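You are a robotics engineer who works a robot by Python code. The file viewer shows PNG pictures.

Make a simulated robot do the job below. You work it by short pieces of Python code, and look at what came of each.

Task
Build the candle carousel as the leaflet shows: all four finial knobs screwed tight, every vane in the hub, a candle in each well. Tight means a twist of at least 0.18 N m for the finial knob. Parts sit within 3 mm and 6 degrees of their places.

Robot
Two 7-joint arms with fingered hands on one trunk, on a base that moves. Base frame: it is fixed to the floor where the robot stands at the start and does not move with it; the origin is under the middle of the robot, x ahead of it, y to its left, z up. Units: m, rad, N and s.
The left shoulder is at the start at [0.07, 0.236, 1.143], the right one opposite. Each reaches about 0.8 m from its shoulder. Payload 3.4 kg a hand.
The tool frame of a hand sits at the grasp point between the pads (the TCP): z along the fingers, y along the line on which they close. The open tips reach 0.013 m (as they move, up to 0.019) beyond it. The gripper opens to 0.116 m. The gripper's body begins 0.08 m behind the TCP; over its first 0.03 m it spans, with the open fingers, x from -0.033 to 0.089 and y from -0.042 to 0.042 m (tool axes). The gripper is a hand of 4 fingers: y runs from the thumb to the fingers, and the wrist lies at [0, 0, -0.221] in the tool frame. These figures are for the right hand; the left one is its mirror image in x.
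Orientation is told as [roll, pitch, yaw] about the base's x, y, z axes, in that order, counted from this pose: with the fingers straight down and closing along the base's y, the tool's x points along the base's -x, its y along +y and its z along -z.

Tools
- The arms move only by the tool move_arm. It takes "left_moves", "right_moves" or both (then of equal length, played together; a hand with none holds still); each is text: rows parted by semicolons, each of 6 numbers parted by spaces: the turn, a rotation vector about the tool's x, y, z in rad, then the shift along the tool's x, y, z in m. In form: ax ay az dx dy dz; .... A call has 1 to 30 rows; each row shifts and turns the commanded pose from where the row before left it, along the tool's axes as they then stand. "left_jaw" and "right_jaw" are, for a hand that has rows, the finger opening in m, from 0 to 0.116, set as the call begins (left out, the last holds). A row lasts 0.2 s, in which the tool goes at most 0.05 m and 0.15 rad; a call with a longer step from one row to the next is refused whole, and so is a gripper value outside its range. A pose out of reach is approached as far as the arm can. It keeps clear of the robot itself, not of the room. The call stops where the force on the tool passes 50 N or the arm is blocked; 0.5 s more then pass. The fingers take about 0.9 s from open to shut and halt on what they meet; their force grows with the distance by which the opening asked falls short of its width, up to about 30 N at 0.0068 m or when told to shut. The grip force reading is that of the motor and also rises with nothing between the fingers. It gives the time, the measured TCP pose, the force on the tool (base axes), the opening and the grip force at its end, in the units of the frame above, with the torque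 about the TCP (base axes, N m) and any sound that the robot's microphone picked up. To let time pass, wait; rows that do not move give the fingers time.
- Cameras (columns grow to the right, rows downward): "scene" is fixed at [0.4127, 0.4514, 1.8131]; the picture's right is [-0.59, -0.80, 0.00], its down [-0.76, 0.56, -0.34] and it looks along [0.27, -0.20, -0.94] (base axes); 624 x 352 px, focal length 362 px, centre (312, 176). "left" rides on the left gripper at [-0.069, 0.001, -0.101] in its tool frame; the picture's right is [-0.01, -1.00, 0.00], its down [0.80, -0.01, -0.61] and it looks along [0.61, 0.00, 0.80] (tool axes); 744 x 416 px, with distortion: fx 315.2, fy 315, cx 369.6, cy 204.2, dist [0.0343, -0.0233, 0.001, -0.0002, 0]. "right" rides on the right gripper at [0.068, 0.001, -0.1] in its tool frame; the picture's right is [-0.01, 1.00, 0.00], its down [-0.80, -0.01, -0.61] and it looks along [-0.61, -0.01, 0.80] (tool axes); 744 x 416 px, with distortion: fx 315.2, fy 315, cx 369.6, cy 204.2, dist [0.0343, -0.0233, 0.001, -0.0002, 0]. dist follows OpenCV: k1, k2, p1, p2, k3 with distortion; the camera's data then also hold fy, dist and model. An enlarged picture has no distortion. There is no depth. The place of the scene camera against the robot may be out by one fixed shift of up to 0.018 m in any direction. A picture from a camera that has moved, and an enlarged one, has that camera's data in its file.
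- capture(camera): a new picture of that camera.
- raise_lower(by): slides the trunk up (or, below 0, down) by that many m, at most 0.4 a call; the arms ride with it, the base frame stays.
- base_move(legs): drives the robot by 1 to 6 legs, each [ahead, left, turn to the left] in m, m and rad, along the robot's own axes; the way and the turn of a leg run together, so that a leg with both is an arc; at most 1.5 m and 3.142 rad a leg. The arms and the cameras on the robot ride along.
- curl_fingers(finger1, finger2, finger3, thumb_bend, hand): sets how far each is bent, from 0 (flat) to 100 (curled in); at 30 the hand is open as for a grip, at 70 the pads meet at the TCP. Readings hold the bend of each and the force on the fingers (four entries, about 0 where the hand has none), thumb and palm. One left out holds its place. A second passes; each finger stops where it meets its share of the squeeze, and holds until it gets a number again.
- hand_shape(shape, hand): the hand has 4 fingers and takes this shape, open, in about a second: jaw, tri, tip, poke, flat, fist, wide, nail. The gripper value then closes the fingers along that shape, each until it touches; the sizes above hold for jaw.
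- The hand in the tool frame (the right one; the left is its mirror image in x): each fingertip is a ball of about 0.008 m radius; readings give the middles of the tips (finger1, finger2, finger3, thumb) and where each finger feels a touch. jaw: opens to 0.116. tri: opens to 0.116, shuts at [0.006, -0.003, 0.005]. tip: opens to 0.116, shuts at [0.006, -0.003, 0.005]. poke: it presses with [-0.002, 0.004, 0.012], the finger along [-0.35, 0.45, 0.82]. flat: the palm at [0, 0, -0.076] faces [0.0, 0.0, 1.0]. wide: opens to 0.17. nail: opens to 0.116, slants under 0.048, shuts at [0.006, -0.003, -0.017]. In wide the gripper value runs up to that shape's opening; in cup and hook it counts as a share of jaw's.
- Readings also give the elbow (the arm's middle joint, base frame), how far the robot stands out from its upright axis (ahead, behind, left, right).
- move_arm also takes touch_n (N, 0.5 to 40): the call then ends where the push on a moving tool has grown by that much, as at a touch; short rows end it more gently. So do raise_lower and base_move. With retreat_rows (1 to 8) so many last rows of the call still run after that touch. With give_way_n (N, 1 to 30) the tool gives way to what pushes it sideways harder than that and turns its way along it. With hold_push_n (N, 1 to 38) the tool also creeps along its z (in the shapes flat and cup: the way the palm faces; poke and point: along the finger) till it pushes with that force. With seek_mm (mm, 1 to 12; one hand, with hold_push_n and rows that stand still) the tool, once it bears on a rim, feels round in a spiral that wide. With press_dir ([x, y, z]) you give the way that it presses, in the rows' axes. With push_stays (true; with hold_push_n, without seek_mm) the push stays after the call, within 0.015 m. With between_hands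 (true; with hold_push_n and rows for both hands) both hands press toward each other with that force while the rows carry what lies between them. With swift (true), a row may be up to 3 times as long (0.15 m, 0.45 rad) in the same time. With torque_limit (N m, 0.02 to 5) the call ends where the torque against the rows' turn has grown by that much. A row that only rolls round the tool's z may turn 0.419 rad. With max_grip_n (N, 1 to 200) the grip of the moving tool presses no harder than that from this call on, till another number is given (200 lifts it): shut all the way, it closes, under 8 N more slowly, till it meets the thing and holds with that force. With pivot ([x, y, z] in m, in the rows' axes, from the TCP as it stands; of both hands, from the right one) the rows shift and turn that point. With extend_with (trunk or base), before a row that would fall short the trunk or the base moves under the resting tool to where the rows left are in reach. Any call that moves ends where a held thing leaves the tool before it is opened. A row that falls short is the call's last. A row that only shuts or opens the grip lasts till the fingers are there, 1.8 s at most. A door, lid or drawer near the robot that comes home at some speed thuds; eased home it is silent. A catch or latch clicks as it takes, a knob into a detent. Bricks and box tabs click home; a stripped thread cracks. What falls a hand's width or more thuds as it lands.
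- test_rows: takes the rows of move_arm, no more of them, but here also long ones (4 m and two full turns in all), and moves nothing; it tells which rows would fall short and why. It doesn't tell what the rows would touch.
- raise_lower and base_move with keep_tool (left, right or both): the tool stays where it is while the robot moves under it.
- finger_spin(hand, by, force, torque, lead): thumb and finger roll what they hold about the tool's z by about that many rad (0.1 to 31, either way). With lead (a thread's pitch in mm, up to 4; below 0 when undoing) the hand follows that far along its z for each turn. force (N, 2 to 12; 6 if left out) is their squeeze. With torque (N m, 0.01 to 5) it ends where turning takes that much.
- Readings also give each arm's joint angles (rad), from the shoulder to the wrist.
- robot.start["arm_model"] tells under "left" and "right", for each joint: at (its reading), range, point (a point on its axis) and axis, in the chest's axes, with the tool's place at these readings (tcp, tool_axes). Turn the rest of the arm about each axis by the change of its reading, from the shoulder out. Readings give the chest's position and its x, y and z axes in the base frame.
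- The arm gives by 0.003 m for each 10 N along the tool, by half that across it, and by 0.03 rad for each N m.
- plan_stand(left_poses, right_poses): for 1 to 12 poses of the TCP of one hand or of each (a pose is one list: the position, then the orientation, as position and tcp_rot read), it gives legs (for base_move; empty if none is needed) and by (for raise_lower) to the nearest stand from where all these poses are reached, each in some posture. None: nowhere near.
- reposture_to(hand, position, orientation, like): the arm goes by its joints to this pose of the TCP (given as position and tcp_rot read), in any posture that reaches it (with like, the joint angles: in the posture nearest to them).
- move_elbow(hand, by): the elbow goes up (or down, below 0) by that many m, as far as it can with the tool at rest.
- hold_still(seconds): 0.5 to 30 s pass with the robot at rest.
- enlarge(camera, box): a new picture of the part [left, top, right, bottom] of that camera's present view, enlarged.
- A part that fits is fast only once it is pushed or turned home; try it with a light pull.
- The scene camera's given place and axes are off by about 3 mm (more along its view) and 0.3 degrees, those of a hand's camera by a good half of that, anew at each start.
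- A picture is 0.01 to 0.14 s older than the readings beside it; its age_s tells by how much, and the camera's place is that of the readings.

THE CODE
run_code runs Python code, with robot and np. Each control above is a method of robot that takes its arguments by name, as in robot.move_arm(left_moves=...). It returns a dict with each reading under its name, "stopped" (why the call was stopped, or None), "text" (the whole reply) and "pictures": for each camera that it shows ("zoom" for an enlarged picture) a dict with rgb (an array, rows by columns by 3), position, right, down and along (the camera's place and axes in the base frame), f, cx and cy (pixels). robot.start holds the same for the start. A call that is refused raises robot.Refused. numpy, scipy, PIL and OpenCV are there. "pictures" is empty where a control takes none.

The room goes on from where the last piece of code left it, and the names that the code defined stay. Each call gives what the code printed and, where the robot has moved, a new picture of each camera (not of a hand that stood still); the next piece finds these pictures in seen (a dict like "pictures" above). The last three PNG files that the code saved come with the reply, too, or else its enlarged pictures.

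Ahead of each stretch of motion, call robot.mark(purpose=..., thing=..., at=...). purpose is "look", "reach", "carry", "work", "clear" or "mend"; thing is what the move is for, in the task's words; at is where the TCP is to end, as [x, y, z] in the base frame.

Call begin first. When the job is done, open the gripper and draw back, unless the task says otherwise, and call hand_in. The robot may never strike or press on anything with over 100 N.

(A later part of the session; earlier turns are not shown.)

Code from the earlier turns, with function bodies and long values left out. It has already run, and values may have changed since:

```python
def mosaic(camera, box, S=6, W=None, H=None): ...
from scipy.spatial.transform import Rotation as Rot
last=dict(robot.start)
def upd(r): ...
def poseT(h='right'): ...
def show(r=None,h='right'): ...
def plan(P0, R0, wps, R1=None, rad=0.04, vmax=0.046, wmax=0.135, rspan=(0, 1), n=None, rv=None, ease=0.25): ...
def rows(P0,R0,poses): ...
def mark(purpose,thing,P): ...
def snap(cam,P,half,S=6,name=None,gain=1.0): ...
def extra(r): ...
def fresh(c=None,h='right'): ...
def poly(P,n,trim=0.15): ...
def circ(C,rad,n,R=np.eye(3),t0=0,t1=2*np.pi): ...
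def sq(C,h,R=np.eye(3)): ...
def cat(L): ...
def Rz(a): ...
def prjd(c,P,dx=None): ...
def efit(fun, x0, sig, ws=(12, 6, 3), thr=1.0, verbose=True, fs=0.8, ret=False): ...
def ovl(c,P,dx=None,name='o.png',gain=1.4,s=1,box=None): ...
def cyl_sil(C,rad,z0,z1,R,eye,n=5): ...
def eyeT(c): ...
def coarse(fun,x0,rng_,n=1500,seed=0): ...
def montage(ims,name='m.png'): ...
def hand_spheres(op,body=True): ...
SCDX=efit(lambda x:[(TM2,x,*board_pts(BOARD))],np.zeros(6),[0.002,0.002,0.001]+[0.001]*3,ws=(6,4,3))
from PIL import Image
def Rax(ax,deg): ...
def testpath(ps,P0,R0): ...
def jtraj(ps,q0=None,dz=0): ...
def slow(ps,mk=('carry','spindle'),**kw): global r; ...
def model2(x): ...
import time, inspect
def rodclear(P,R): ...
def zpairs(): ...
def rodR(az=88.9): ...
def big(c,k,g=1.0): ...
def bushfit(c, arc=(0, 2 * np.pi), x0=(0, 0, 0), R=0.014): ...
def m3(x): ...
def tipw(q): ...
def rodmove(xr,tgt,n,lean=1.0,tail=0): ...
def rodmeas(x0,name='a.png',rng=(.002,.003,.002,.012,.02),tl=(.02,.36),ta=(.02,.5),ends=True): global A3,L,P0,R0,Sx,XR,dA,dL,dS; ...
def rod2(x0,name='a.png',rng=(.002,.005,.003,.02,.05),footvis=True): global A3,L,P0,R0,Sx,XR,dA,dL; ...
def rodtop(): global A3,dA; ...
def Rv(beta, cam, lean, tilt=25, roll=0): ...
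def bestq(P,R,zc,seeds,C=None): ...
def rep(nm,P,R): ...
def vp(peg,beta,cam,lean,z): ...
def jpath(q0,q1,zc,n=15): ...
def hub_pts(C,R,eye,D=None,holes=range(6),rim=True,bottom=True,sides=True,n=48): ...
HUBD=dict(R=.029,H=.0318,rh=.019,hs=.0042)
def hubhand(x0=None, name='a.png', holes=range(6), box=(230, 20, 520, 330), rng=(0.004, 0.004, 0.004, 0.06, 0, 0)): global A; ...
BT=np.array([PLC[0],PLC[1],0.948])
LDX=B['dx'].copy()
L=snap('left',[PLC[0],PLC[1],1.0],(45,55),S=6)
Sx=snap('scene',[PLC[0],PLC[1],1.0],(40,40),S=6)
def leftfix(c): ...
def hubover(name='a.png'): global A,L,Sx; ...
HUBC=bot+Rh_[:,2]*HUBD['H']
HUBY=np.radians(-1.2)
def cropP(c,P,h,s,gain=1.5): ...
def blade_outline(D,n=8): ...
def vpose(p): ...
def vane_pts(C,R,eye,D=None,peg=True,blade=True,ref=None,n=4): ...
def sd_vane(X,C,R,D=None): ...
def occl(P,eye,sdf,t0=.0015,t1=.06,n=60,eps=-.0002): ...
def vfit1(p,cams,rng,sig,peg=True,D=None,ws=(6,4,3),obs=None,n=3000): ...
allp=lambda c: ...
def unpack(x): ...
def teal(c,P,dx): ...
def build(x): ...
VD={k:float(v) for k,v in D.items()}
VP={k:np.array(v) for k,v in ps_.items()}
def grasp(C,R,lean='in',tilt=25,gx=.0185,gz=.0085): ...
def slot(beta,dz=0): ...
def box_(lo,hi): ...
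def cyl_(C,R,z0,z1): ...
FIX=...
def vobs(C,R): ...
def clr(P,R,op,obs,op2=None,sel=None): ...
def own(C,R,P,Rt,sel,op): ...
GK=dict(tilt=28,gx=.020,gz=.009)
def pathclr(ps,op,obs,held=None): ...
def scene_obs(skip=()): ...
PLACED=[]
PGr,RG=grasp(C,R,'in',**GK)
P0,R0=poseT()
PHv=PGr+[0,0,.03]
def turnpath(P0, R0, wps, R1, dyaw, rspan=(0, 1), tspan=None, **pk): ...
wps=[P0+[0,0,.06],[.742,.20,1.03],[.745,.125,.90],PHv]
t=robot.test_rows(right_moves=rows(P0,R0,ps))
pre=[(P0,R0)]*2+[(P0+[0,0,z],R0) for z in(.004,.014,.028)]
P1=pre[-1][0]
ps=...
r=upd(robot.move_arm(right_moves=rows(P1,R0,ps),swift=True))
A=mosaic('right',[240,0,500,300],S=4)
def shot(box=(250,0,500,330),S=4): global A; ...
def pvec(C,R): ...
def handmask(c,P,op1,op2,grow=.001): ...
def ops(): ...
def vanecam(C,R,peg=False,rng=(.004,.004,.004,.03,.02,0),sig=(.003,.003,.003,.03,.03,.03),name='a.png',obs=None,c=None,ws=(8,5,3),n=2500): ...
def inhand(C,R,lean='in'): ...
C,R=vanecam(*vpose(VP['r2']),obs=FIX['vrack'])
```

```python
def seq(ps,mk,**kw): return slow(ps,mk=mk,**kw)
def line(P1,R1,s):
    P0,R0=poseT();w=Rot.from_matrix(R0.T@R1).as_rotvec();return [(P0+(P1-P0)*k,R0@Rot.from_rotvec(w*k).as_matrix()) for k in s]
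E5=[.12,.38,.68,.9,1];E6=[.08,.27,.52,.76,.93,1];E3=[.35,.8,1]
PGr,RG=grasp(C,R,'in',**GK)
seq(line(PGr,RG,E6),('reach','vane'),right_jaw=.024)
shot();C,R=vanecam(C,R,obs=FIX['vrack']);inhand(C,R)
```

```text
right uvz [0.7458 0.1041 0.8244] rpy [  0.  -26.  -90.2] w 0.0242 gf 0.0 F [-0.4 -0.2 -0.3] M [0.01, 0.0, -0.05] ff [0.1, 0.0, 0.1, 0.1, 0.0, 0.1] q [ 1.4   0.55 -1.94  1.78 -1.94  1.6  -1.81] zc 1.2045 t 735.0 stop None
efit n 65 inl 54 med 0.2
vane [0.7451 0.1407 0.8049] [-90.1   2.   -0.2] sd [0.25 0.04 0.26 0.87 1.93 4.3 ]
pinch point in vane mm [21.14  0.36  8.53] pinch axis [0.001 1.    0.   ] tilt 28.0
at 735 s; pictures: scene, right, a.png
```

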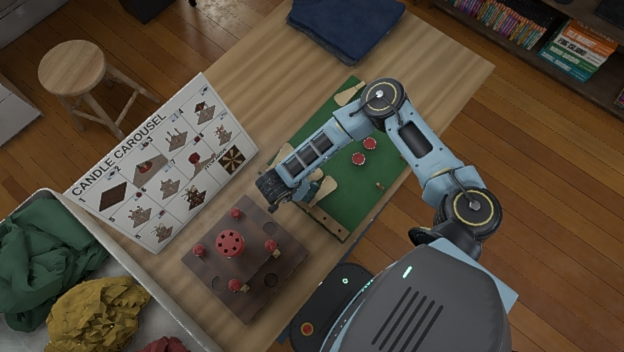

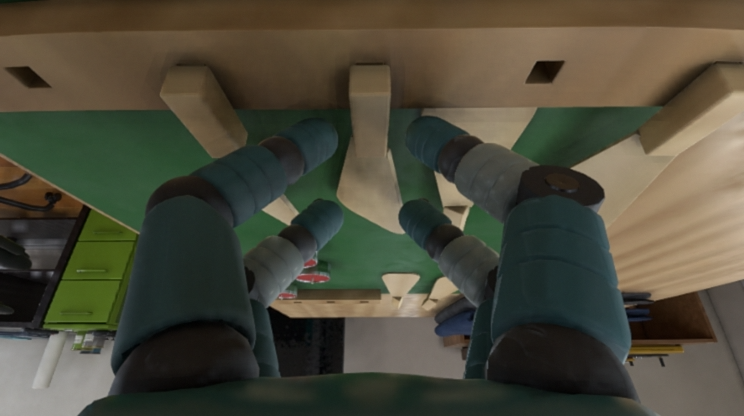

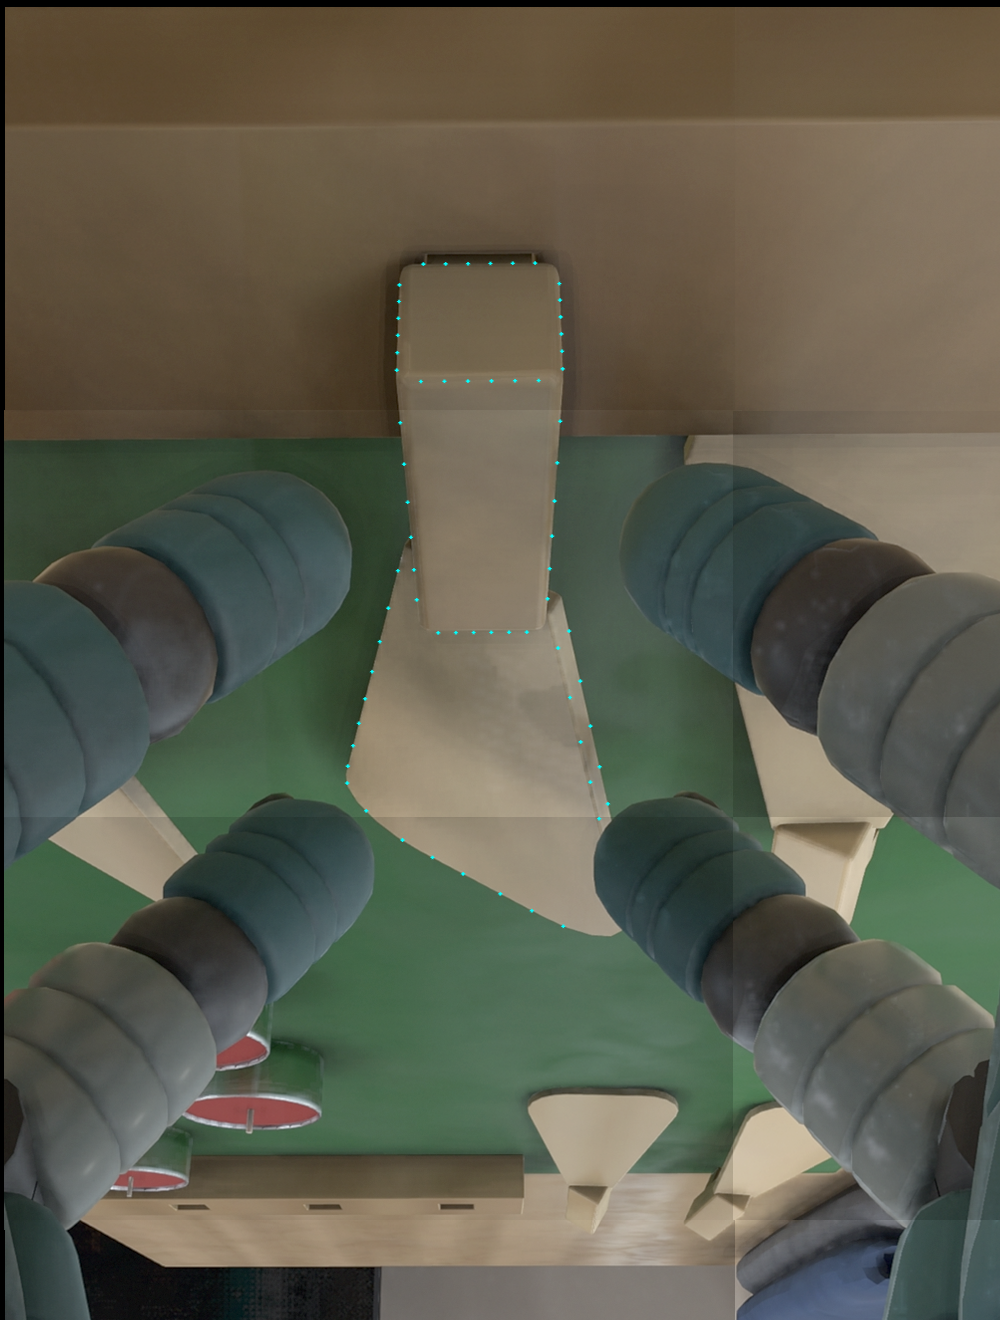

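```python
mark('reach','vane',poseT()[0]);r=upd(robot.move_arm(right_moves='0 0 0 0 0 0',right_jaw=0,max_grip_n=10));show();extra(r)
if last['right_finger forces'][0]<6: r=upd(robot.hold_still(seconds=.5));show();extra(r)
assert min(last['right_finger forces'][0],last['right_finger forces'][4])>6
shot();C,R=vanecam(C,R,obs=FIX['vrack'],rng=(.001,.001,.001,.02,.02,0),name=None);VH=inhand(C,R)
P0,R0=poseT();seq([(P0+R[:,2]*z,R0) for z in(.002,.006,.012,.019,.025,.028)],('carry','vane'))
shot();P0,R0=poseT();C,R=vanecam(P0+R0@VH[0],R0@VH[1],peg=True,rng=(.002,.002,.002,.02,.06,.02));VH=inhand(C,R)
Z=mosaic('right',[335,20,410,120],S=6);Image.fromarray(big(Z,2,1.6)).save('b.png')
```

```text
right uvz [0.7457 0.1043 0.8243] rpy [  0.  -26.  -90.2] w 0.0064 gf 9.5 F [-0.2 -0.6  0.4] M [0.0, -0.01, -0.02] ff [5.8, 0.0, 0.1, 0.0, 5.6, 0.0] q [ 1.4   0.55 -1.94  1.78 -1.94  1.6  -1.81] zc 1.2045 t 736.5 stop None
  >> right_mean force: [0.29, 0.23, -0.06]
  >> right_touch: [[0.0189, 0.0047, 0.004], -, -, [0.0184, -0.0072, 0.0034]]
right uvz [0.7457 0.1043 0.8244] rpy [  0.  -26.  -90.2] w 0.0074 gf 10.0 F [-0.5  0.   0.7] M [0.0, -0.01, 0.0] ff [9.0, 0.0, 0.0, 0.0, 9.2, 0.0] q [ 1.4   0.55 -1.94  1.78 -1.94  1.6  -1.81] zc 1.2045 t 737.0 stop None
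  >> right_mean force: [0.07, 0.18, -0.05]
  >> right_touch: [[0.0187, 0.0045, 0.0031], -, -, [0.0181, -0.0071, 0.0039]]
efit n 51 inl 47 med 0.36
vane [0.7451 0.141  0.8054] [-90.9   1.1   0.4] sd [0.22 0.05 0.22 1.13 3.72 6.15]
pinch point in vane mm [21.46  0.81  7.61] pinch axis [-0.013  1.    -0.01 ] tilt 27.1
right uvz [0.7452 0.1048 0.8517] rpy [  0.  -26.  -90.2] w 0.0073 gf 10.2 F [ 0.2  0.4 -0.1] M [0.02, 0.03, 0.03] ff [9.1, 0.1, 0.0, 0.0, 9.1, 0.0] q [ 1.45  0.57 -1.91  1.83 -1.9   1.65 -1.81] zc 1.2045 t 738.6 stop None
  >> right_touch: [[0.018, 0.0051, 0.0048], -, -, [0.0176, -0.0069, 0.0036]]
efit n 58 inl 50 med 0.3
vane [0.7449 0.1413 0.8351] [-90.9   2.7  -0.1] sd [0.21 0.03 0.2  1.49 3.62 3.55]
pinch point in vane mm [21.54  0.89  7.81] pinch axis [-0.015  1.    -0.003] tilt 28.8
at 739 s; pictures: scene, right, a.png, b.png
```

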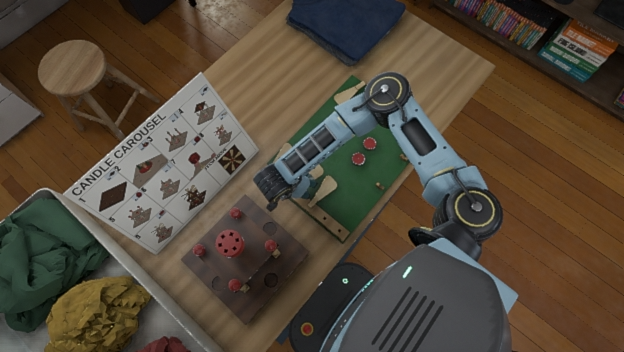

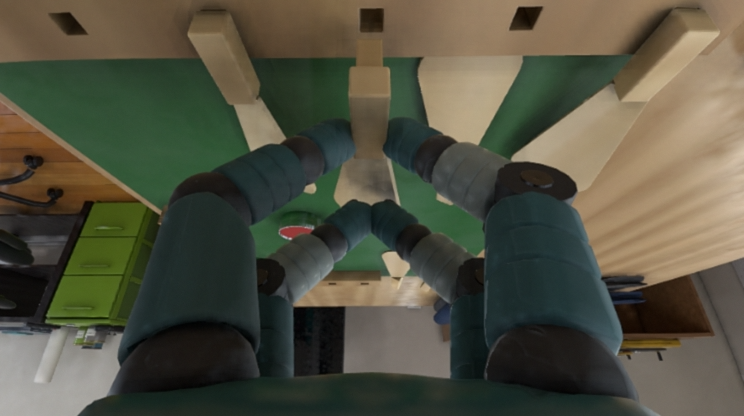

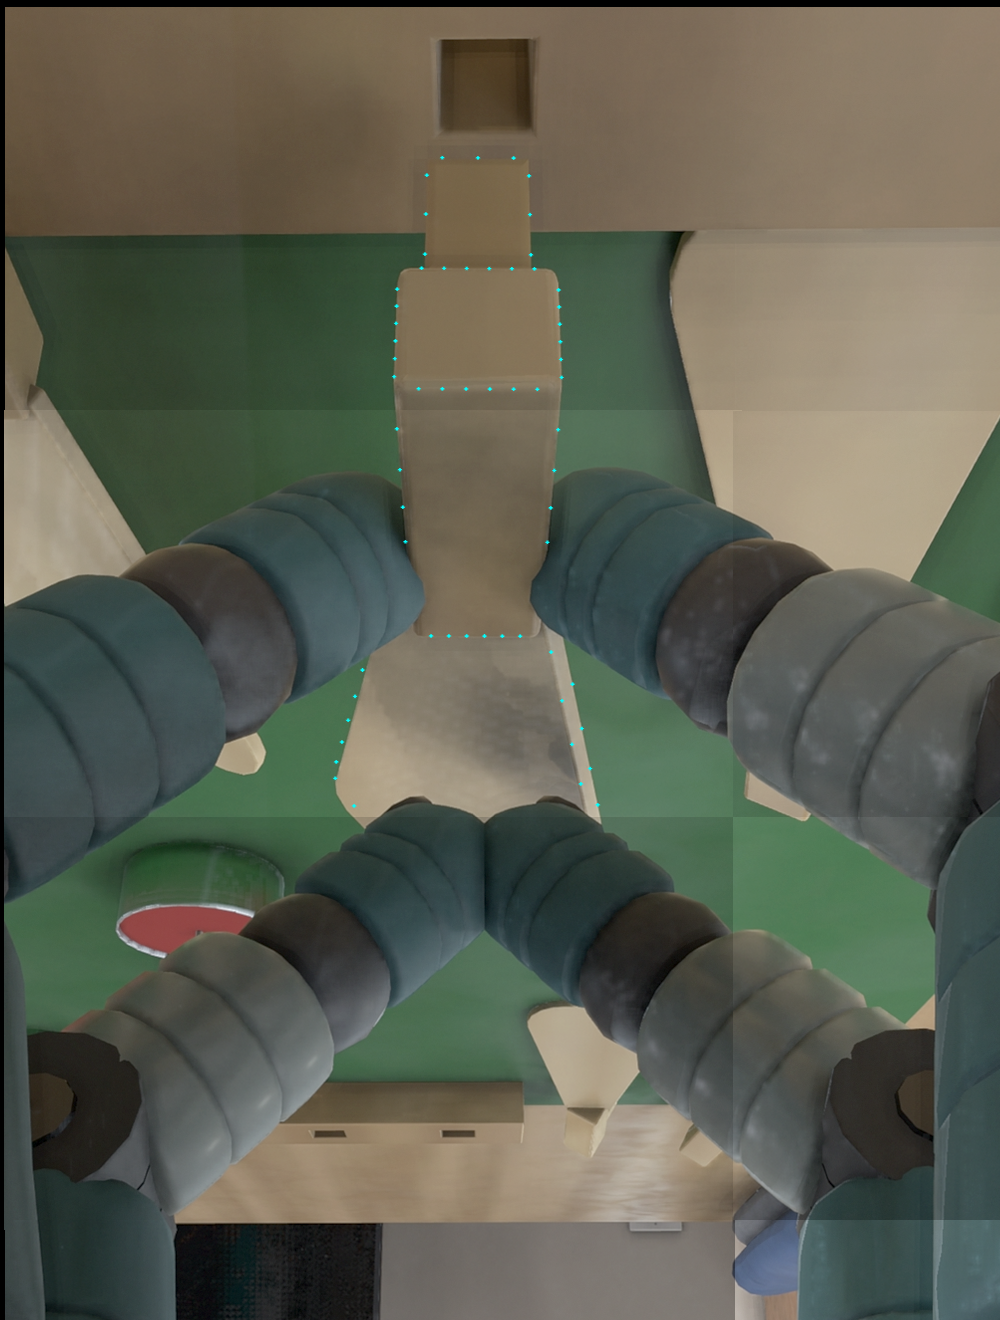

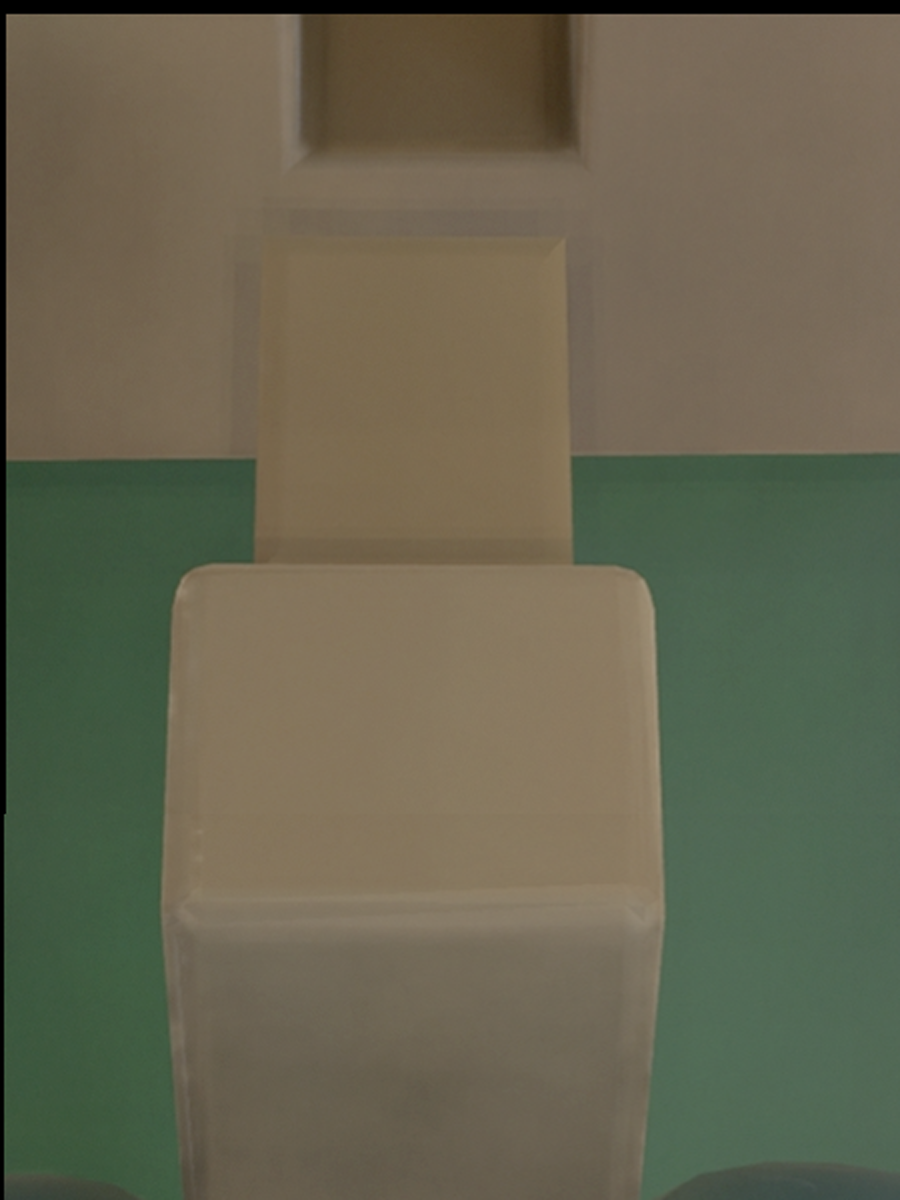

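```python
def hubfix(name='b.png'):
    global HUBC,HUBY,L,Sx
    L=snap('left',HUBC-[0,0,.025],(45,55),S=6);L['dx']=LDX
    e=eyeT(L);P,T=cat([circ(BT,.014,36),cyl_sil(BT,.014,-0.017,-0.002,np.eye(3),e,6),circ(BT-[0,0,.018],.014,10,np.eye(3),np.radians(60),np.radians(170))])
    fl=lambda x:[(L,np.r_[LDX[:3]+x,LDX[3:]],P,T)];x=coarse(fl,np.zeros(3),(.003,0,.006),n=500);x=efit(fl,x,[.001,.001,.003],ws=(4,3,2),verbose=False);L['dx']=fl(x)[0][1]
    Sx=snap('scene',HUBC,(30,30),S=6);Sx['dx']=SCDX;V=[]
    holes=[k for k in range(6) if k*60 not in PLACED]
    for c in(L,Sx):
        e=eyeT(c);P,T=hub_pts(HUBC,Rz(HUBY),e,holes=holes);m=~handmask(c,P,*ops(),grow=.004)
        for j in PLACED: m&=~occl(P,e,vobs(*slot(j)),t0=0,eps=.0005,t1=.12)
        V.append((c,P[m]-HUBC,T[m]))
    f=lambda x:[(c,c['dx'],HUBC+x[:3]+P@Rz(x[3]).T,T@Rz(x[3]).T) for c,P,T in V]
    x=coarse(f,np.zeros(4),(.001,.001,.001,.3),n=1200);x=efit(f,x,[.001,.001,.001,.05],ws=(4,3,2));o=f(x)
    HUBC=HUBC+x[:3];HUBY+=x[3];print('hub',HUBC,np.degrees(HUBY).round(2));montage([ovl(L,o[0][2],L['dx'],None,s=1.4)[::-1,::-1],ovl(Sx,o[1][2],SCDX,None,s=2.4)],name)
hubfix()
VPTS=np.vstack([np.c_[blade_outline(VD)[0],np.zeros(26)]@Rax([1,0,0],np.degrees(VD['pit'])).T+[0,0,.006],[[x,y,z] for x in(-.004,.004) for y in(-.004,.004) for z in(-.012,0)],[[x,y,0] for x in(.012,.028) for y in(-.006,.006)]])
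def held(): return VH[0]+VPTS@VH[1].T
def tool_for(C,R): 
    Rt=R@VH[1].T;return C-Rt@VH[0],Rt
del VP['r2']
P0,R0=poseT();PH,RH=tool_for(*slot(180,.012+.007));print(PH)
wps=[P0+[0,-.01,.10],[.72,.18,1.08],PH+[0,-.03,.03],PH]
ps=turnpath(P0,R0,wps,RH,-90,rspan=(.25,.9),rad=.06,vmax=.04)
print(len(ps),pathclr(ps,.008,scene_obs(),held()));print(testpath(ps,P0,R0))
```

```text
efit n 279 inl 214 med 0.54
hub [0.7385 0.3596 1.0118] -3.57
[0.6836 0.363  1.0517]
21 [('vrack', 32.3, 'r1', 16.2), ('vrack', 43.5, 'r1', 24.1), ('plate', 54.0, 'r1', 40.8), ('knob1', 66.7, 'r1', 65.9), ('knob1', 77.7, 'r1', 99.1), ('knob1', 88.1, 'r1', 127.8), ('hub', 88.0, 'plate', 125.2), ('hub', 91.9, 'plate', 121.3), ('hub', 101.3, 'knob1', 117.7), ('hub', 111.8, 'knob1', 115.2), ('hub', 114.0, 'knob1', 113.0), ('hub', 105.5, 'hub', 102.6), ('hub', 93.6, 'hub', 86.8), ('hub', 78.0, 'hub', 70.7), ('hub', 63.7, 'hub', 56.1), ('hub', 52.6, 'hub', 43.4), ('hub', 44.8, 'hub', 33.7), ('hub', 37.3, 'hub', 25.7), ('hub', 29.0, 'hub', 16.5), ('hub', 23.7, 'hub', 9.2), ('hub', 21.9, 'hub', 6.6)]
every row is in reach
right fingertips at the last pose, as now bent (base frame): [[0.601, 0.501, 1.038], [0.567, 0.501, 1.057], [0.565, 0.511, 1.056], [0.596, 0.523, 1.038]]
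at 739 s; pictures: scene, b.png
```

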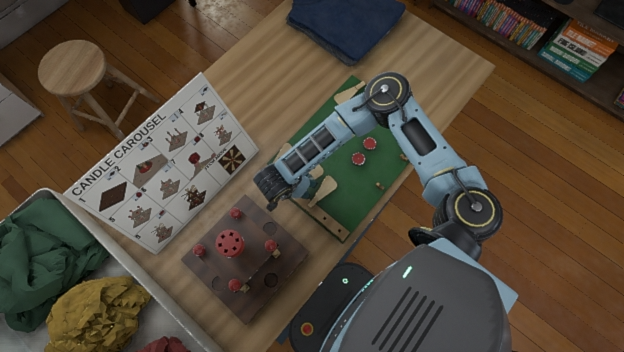

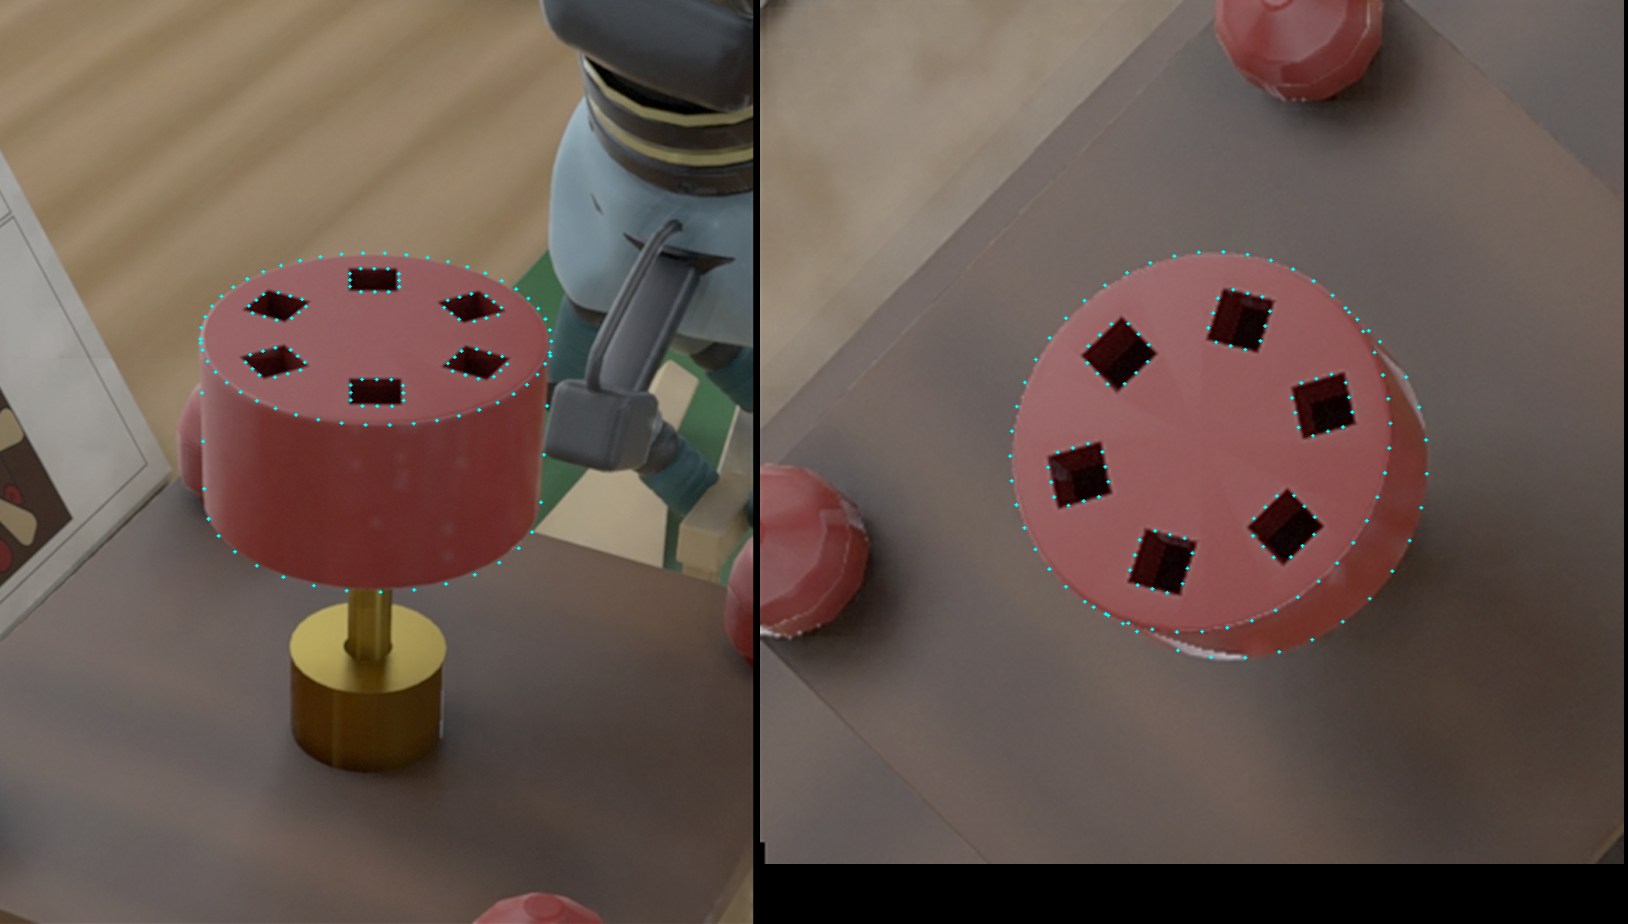

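```python
seq(ps,('carry','vane'))
shot();P0,R0=poseT();C,R=vanecam(P0+R0@VH[0],R0@VH[1],peg=True,rng=(.002,.002,.002,.02,.08,.02));VH=inhand(C,R)
L=snap('left',HUBC+[-.03,0,.01],(70,45),S=6);Image.fromarray(big(L,1.6,1.5)[::-1,::-1]).save('b.png')
```

```text
right uvz [0.6842 0.3629 1.0491] rpy [ -0.3 -28.6 177.4] w 0.0067 gf 9.8 F [-0.3  0.3 -0.9] M [0.01, 0.0, 0.01] ff [9.0, 0.1, 0.1, 0.0, 9.0, 0.0] q [ 1.93  0.03 -1.87  1.36 -0.67  1.54 -0.35] zc 1.2007 t 743.2 stop None
  >> right_touch: [[0.0183, 0.0058, 0.004], -, -, [0.0175, -0.0067, 0.0042]]
efit n 58 inl 55 med 0.25
vane [0.7197 0.3618 1.0302] [177.5   2.    0.7] sd [0.17 0.03 0.16 1.49 2.74 3.64]
pinch point in vane mm [21.58  1.24  7.91] pinch axis [ 0.003  1.    -0.019] tilt 30.7
at 743 s; pictures: scene, right, a.png, b.png
```

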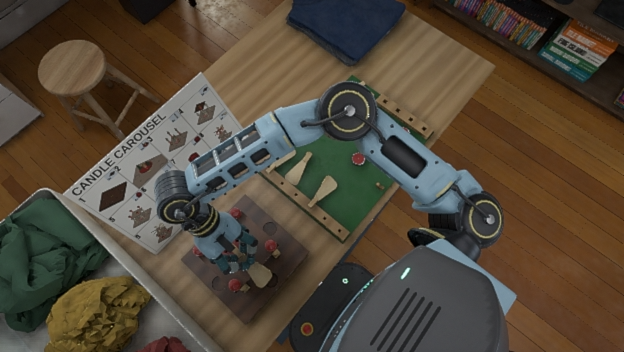

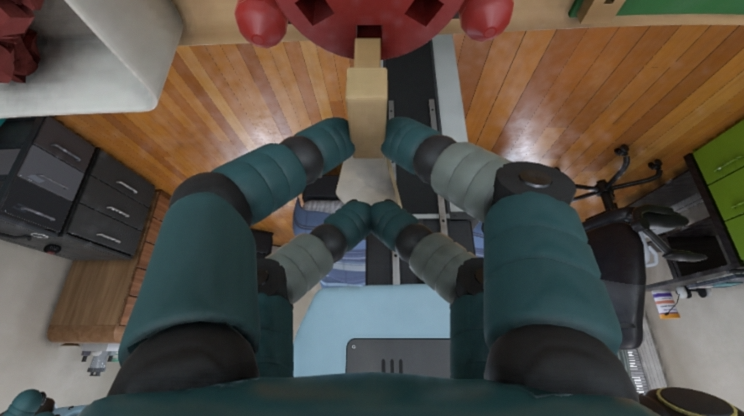

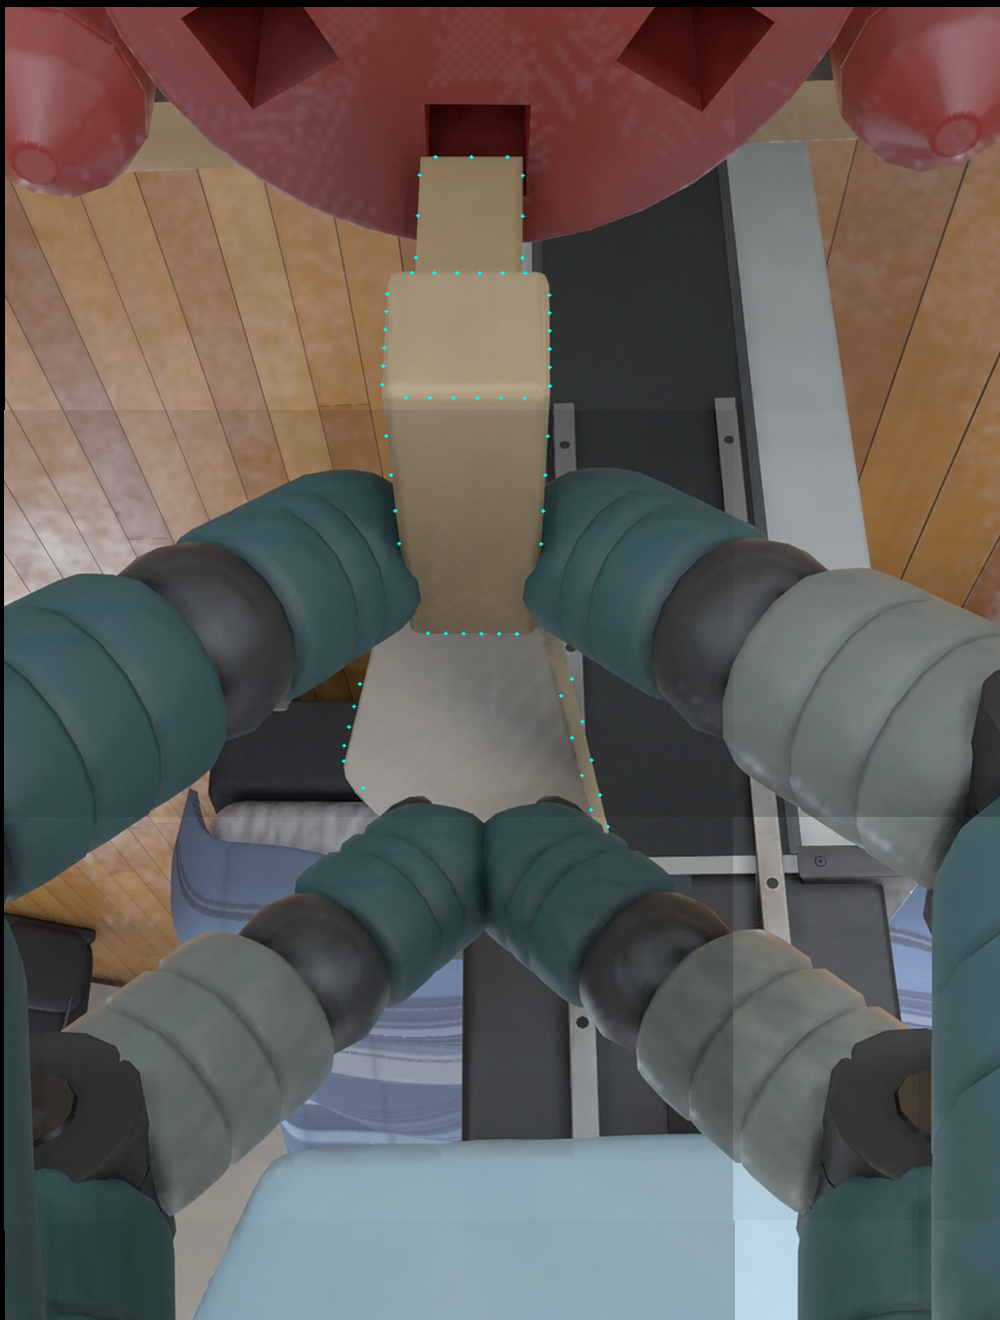

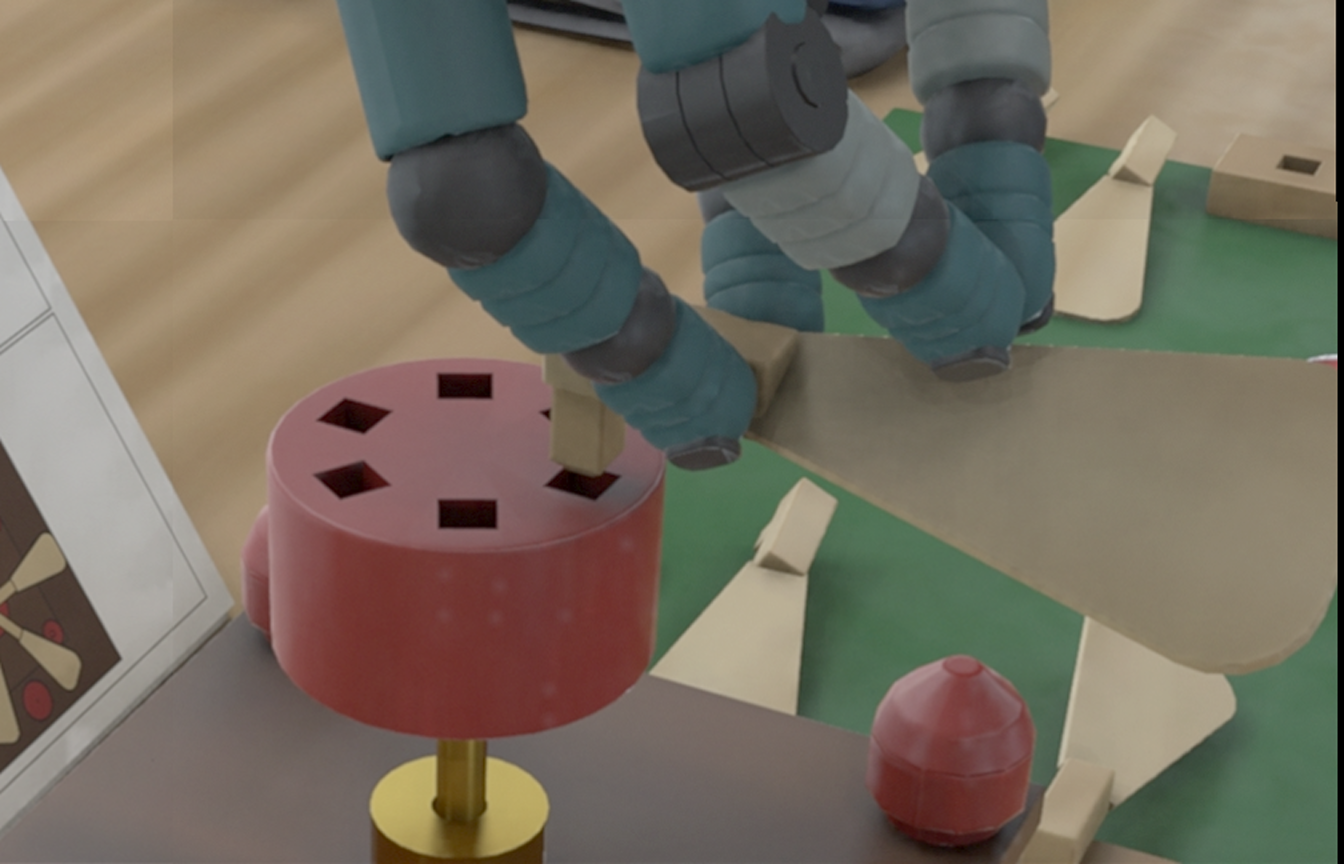

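```python
def vmeas(beta,name='a.png',calib=False,rng=True,inhole=False):
    # held vane and hub in the right and left cameras; returns the vane's pose in the frame of the hub's fit
    global L,Sx,VH,HUBC,HUBY,XD
    shot((230,0,510,260),S=5);P0,R0=poseT();Cs,Rs=slot(beta)
    L=snap('left',HUBC+[0,0,-.012]+(Cs-HUBC)*1.5,(85,60),S=6);L['dx']=LDX;e=eyeT(L)
    obs=[vobs(*slot(j)) for j in PLACED];hide=lambda P,e,extra:occl(P,e,lambda X:np.min([o(X) for o in obs+extra],axis=0),t0=0.0005,t1=.10,n=100,eps=.0003)
    P,T=cat([circ(BT,.014,36),cyl_sil(BT,.014,-0.017,-0.002,np.eye(3),e,6)]);m=~hide(P,e,[FIX['hub']])&~handmask(L,P,*ops(),grow=.003)
    fl=lambda x:[(L,np.r_[LDX[:3]+x,LDX[3:]],P[m],T[m])];x=coarse(fl,np.zeros(3),(.003,0,.006),n=500);x=efit(fl,x,[.001,.001,.003],ws=(4,3,2),verbose=False);dl=fl(x)[0][1];L['dx']=dl
    C,R=vanecam(P0+R0@VH[0],R0@VH[1],peg=not inhole,rng=(.0015,.0015,.0015,.02,.06,.02) if rng else None,name=None,n=2000)
    holes=[k for k in range(6) if k*60 not in PLACED];eA=eyeT(A)
    def hubm(c,dx,C):
        e=eyeT(c)+dx;P,T=hub_pts(HUBC,Rz(HUBY),e,dict(HUBD,R=.0288) if c is A else None,holes=holes,bottom=c is not A,sides=c is not A,n=72 if c is A else 48)
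        if c is A: P,T=cat([(P,T)]+[poly(sq(slot(k*60)[0],HUBD['hs'],slot(k*60)[1]),4,.12) for k in holes])
        m=~hide(P,e,[vobs(C,R)])&~handmask(c,P,*ops(),grow=.002);return P[m]-HUBC,T[m]
    PA,TA=hubm(A,np.zeros(3),C);f0=lambda x:[(A,np.r_[x[:3],0,0,0],HUBC+PA@Rz(x[3]).T,TA@Rz(x[3]).T)]
    y=coarse(f0,np.zeros(4),(.004,.004,.004,.06),n=4000);y=efit(f0,y,[.003,.003,.003,.03],ws=(6,4),verbose=False);HUBY+=y[3];dx=y[:3];A['dx']=np.r_[dx,0,0,0];C=C+dx
    PA,TA=hubm(A,dx,C);PL,TL=hubm(L,dl[:3],C);M=[]
    for c,d in((A,dx),(L,dl[:3])):
        e=eyeT(c)+d;P,T=vane_pts(C,R,e,n=6);m=~occl(P,e,vobs(C,R))&~hide(P,e,[FIX['hub']])&(sd_vane(P,C,R)>-.0005)&~handmask(c,P,*ops(),grow=.0012);M.append((e,m))
    def f(x):
        D=dict(VD)
        if calib: D.update(xi=VD['xi']+x[16],ph=VD['ph']+x[17],pl=VD['pl']+x[18],xo=VD['xo']+x[16],x0=VD['x0']+x[16],x1=VD['x1']+x[16])
        Cv,Rv_=C+x[:3],R@Rot.from_rotvec(x[3:6]).as_matrix();Rh=Rot.from_rotvec([x[10],x[11],x[9]]).as_matrix();o=[]
        for c,d,(e,m),Ph,Th in((A,np.r_[dx+x[6:9],0,0,0],M[0],PA,TA),(L,np.r_[dl[:3]+x[12:15],dl[3:]],M[1],PL,TL)):
            if calib: P,T=vane_pts(Cv,Rv_,e,D,ref=(C,R),n=6);P,T=P[m],T[m]
            else: P,T=Cv+loc[c['kind']][0]@Rv_.T,loc[c['kind']][1]@Rv_.T
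            o.append((c,d,np.vstack([P,HUBC+Ph@Rh.T]),np.vstack([T,Th@Rh.T])))
        return o
    loc={}
    for c,(e,m) in zip((A,L),M): P,T=vane_pts(C,R,e,n=6);loc[c['kind']]=((P[m]-C)@R,T[m]@R)
    sig=[.001]*3+[.02]*3+[.001]*3+[.02,.006,.006]+[.0007]*3+[1]+([.001]*3 if calib else [])
    x,sd=efit(f,np.zeros(len(sig)),sig,ws=(5,3,2),ret=True);HUBY+=x[9]
    if calib: print('calib',(x[16:]*1000).round(2),(sd[16:]*1000).round(2));XD=x[16:]
    C,R=C+x[:3],R@Rot.from_rotvec(x[3:6]).as_matrix();A['dx']=np.r_[dx+x[6:9],0,0,0];VH=inhand(C-A['dx'][:3],R)
    Cs,Rs=slot(beta);Rh=Rot.from_rotvec([x[10],x[11],0]).as_matrix();Rs=Rh@Rs;Cs=HUBC+Rh@(Cs-HUBC)
    print('peg end - hole (radial, tangential, up) mm',(Rs.T@(C-R[:,2]*VD['pl']-Cs)*1000).round(2),'turn deg',np.degrees(Rot.from_matrix(Rs.T@R).as_rotvec()).round(2),'hub yaw',np.degrees(HUBY).round(2),'hub tilt',np.degrees(x[10:12]).round(2),'dx',(A['dx'][:3]*1000).round(1))
    o=f(x);montage([ovl(A,o[0][2],o[0][1],None,box=[150,0,1100,1000]),ovl(L,o[1][2],o[1][1],None,s=1.35)[::-1,::-1]],name);return C,R,Cs,Rs
t0=time.time();C,R,Cs,Rs=vmeas(180,calib=True,rng=False);print(time.time()-t0)
```

```text
efit n 60 inl 47 med 0.32
vane [0.7196 0.3618 1.0298] [177.5   1.3   0.6] sd [0.15 0.02 0.13 1.12 2.46 2.7 ]
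efit n 312 inl 196 med 0.64
calib [-0.32  0.05  0.77] [0.17 0.04 0.18]
pinch point in vane mm [20.53  1.23  8.38] pinch axis [ 0.006  1.    -0.019] tilt 29.5
peg end - hole (radial, tangential, up) mm [ 0.59 -0.43  5.58] turn deg [0.92 0.68 1.16] hub yaw -3.5 hub tilt [ 0.22 -0.16] dx [ 0.3 -0.5  0.1]
42.36580777168274
at 743 s; pictures: none, as the robot has not moved
```

View /workdir/runs/start0/a.png

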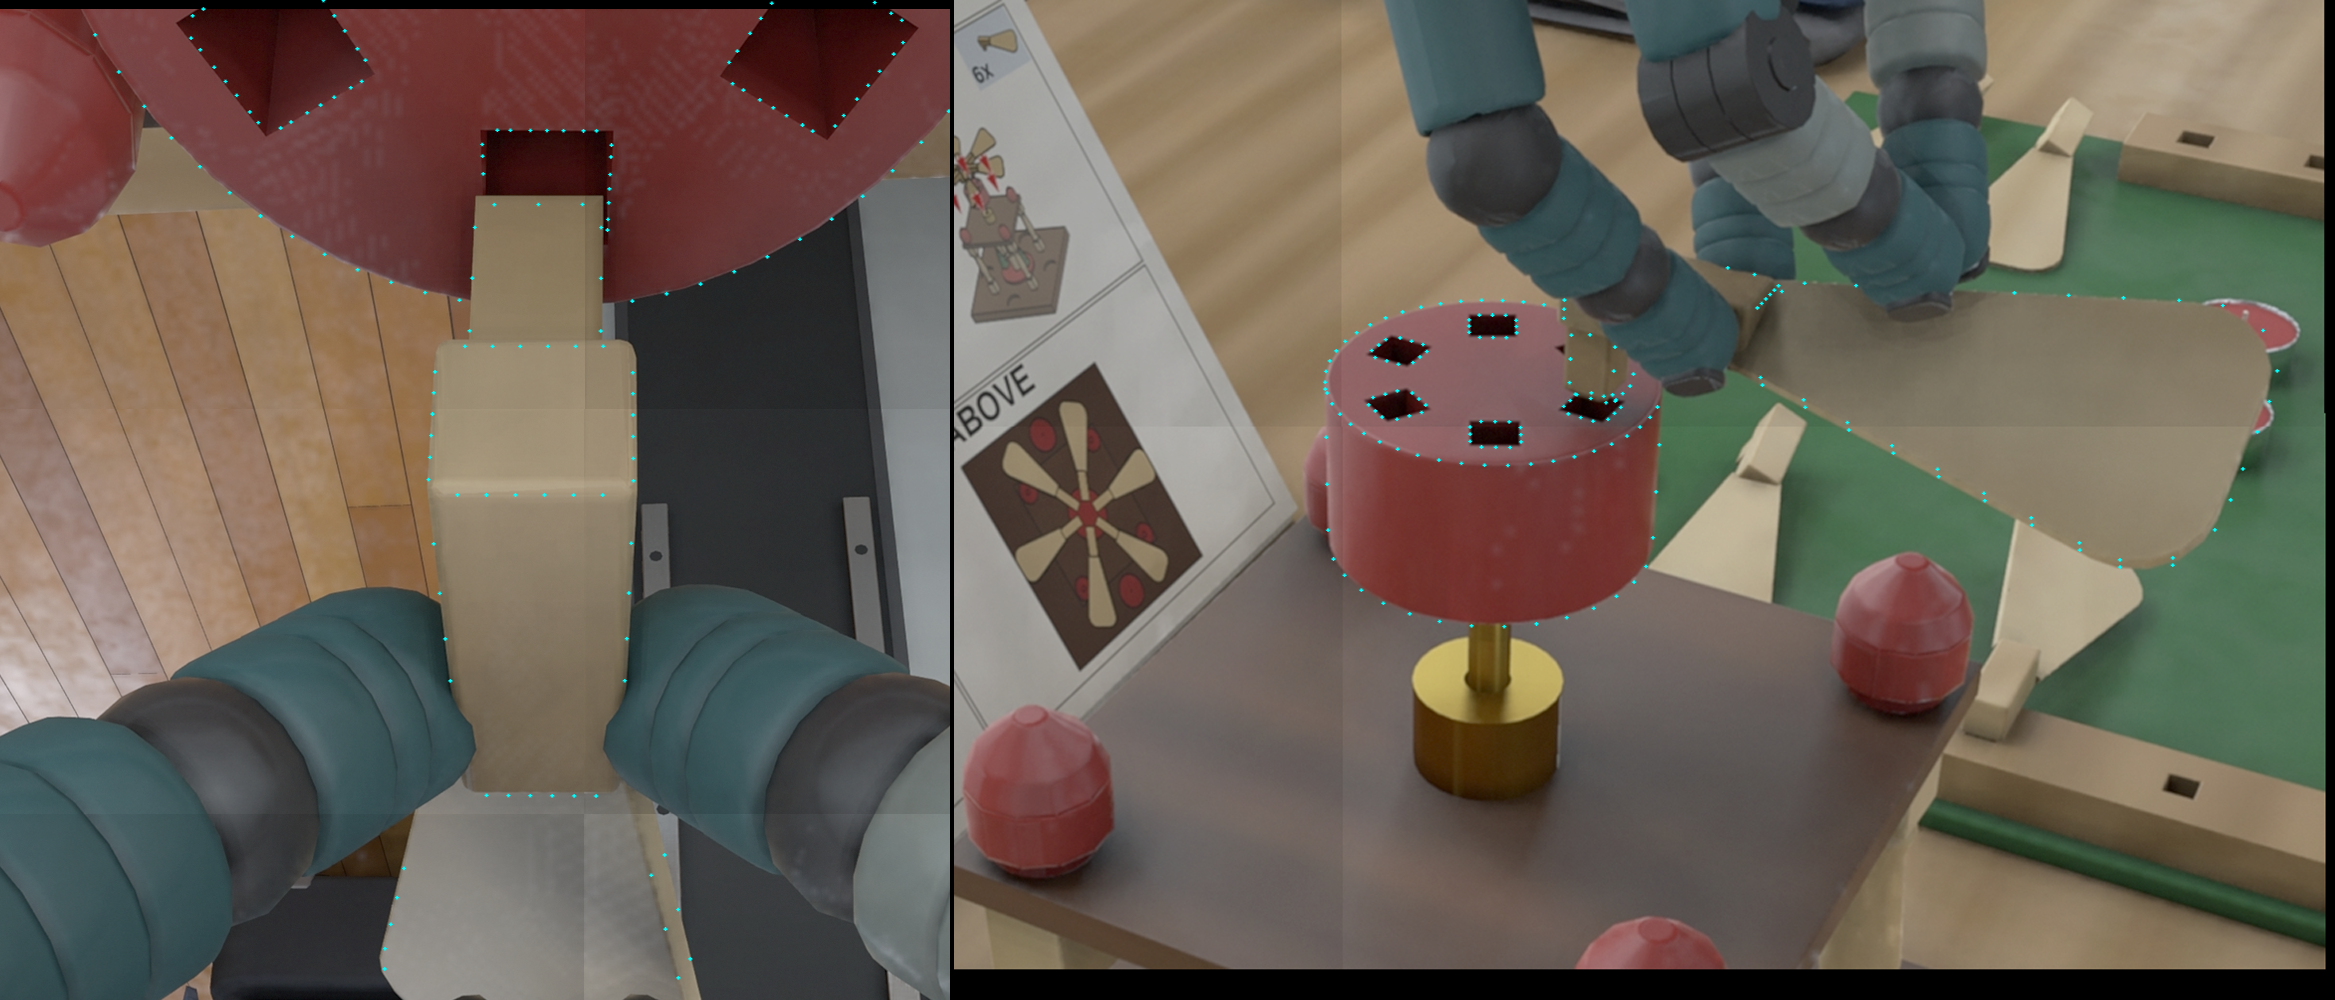

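```python
def zoomP(c,P,h,s,gain=1.6,pts=None):
    uv=prjd(c,np.array(P),c.get('dx'))[0].astype(int);b=[max(0,uv[0]-h),max(0,uv[1]-h),uv[0]+h,uv[1]+h]
    return ovl(c,np.array([[9,9,9.]]) if pts is None else pts,c.get('dx'),None,gain=gain,s=s,box=b),b
a1,b1=zoomP(L,Cs+[0,0,.009],55,9);a2,b2=zoomP(A,Cs+[0,0,.004],125,4);montage([a1,a2],'b.png');print(b1,b2)
```

```text
[np.int64(489), np.int64(398), np.int64(599), np.int64(508)] [np.int64(570), np.int64(105), np.int64(820), np.int64(355)]
at 743 s; pictures: b.png
```

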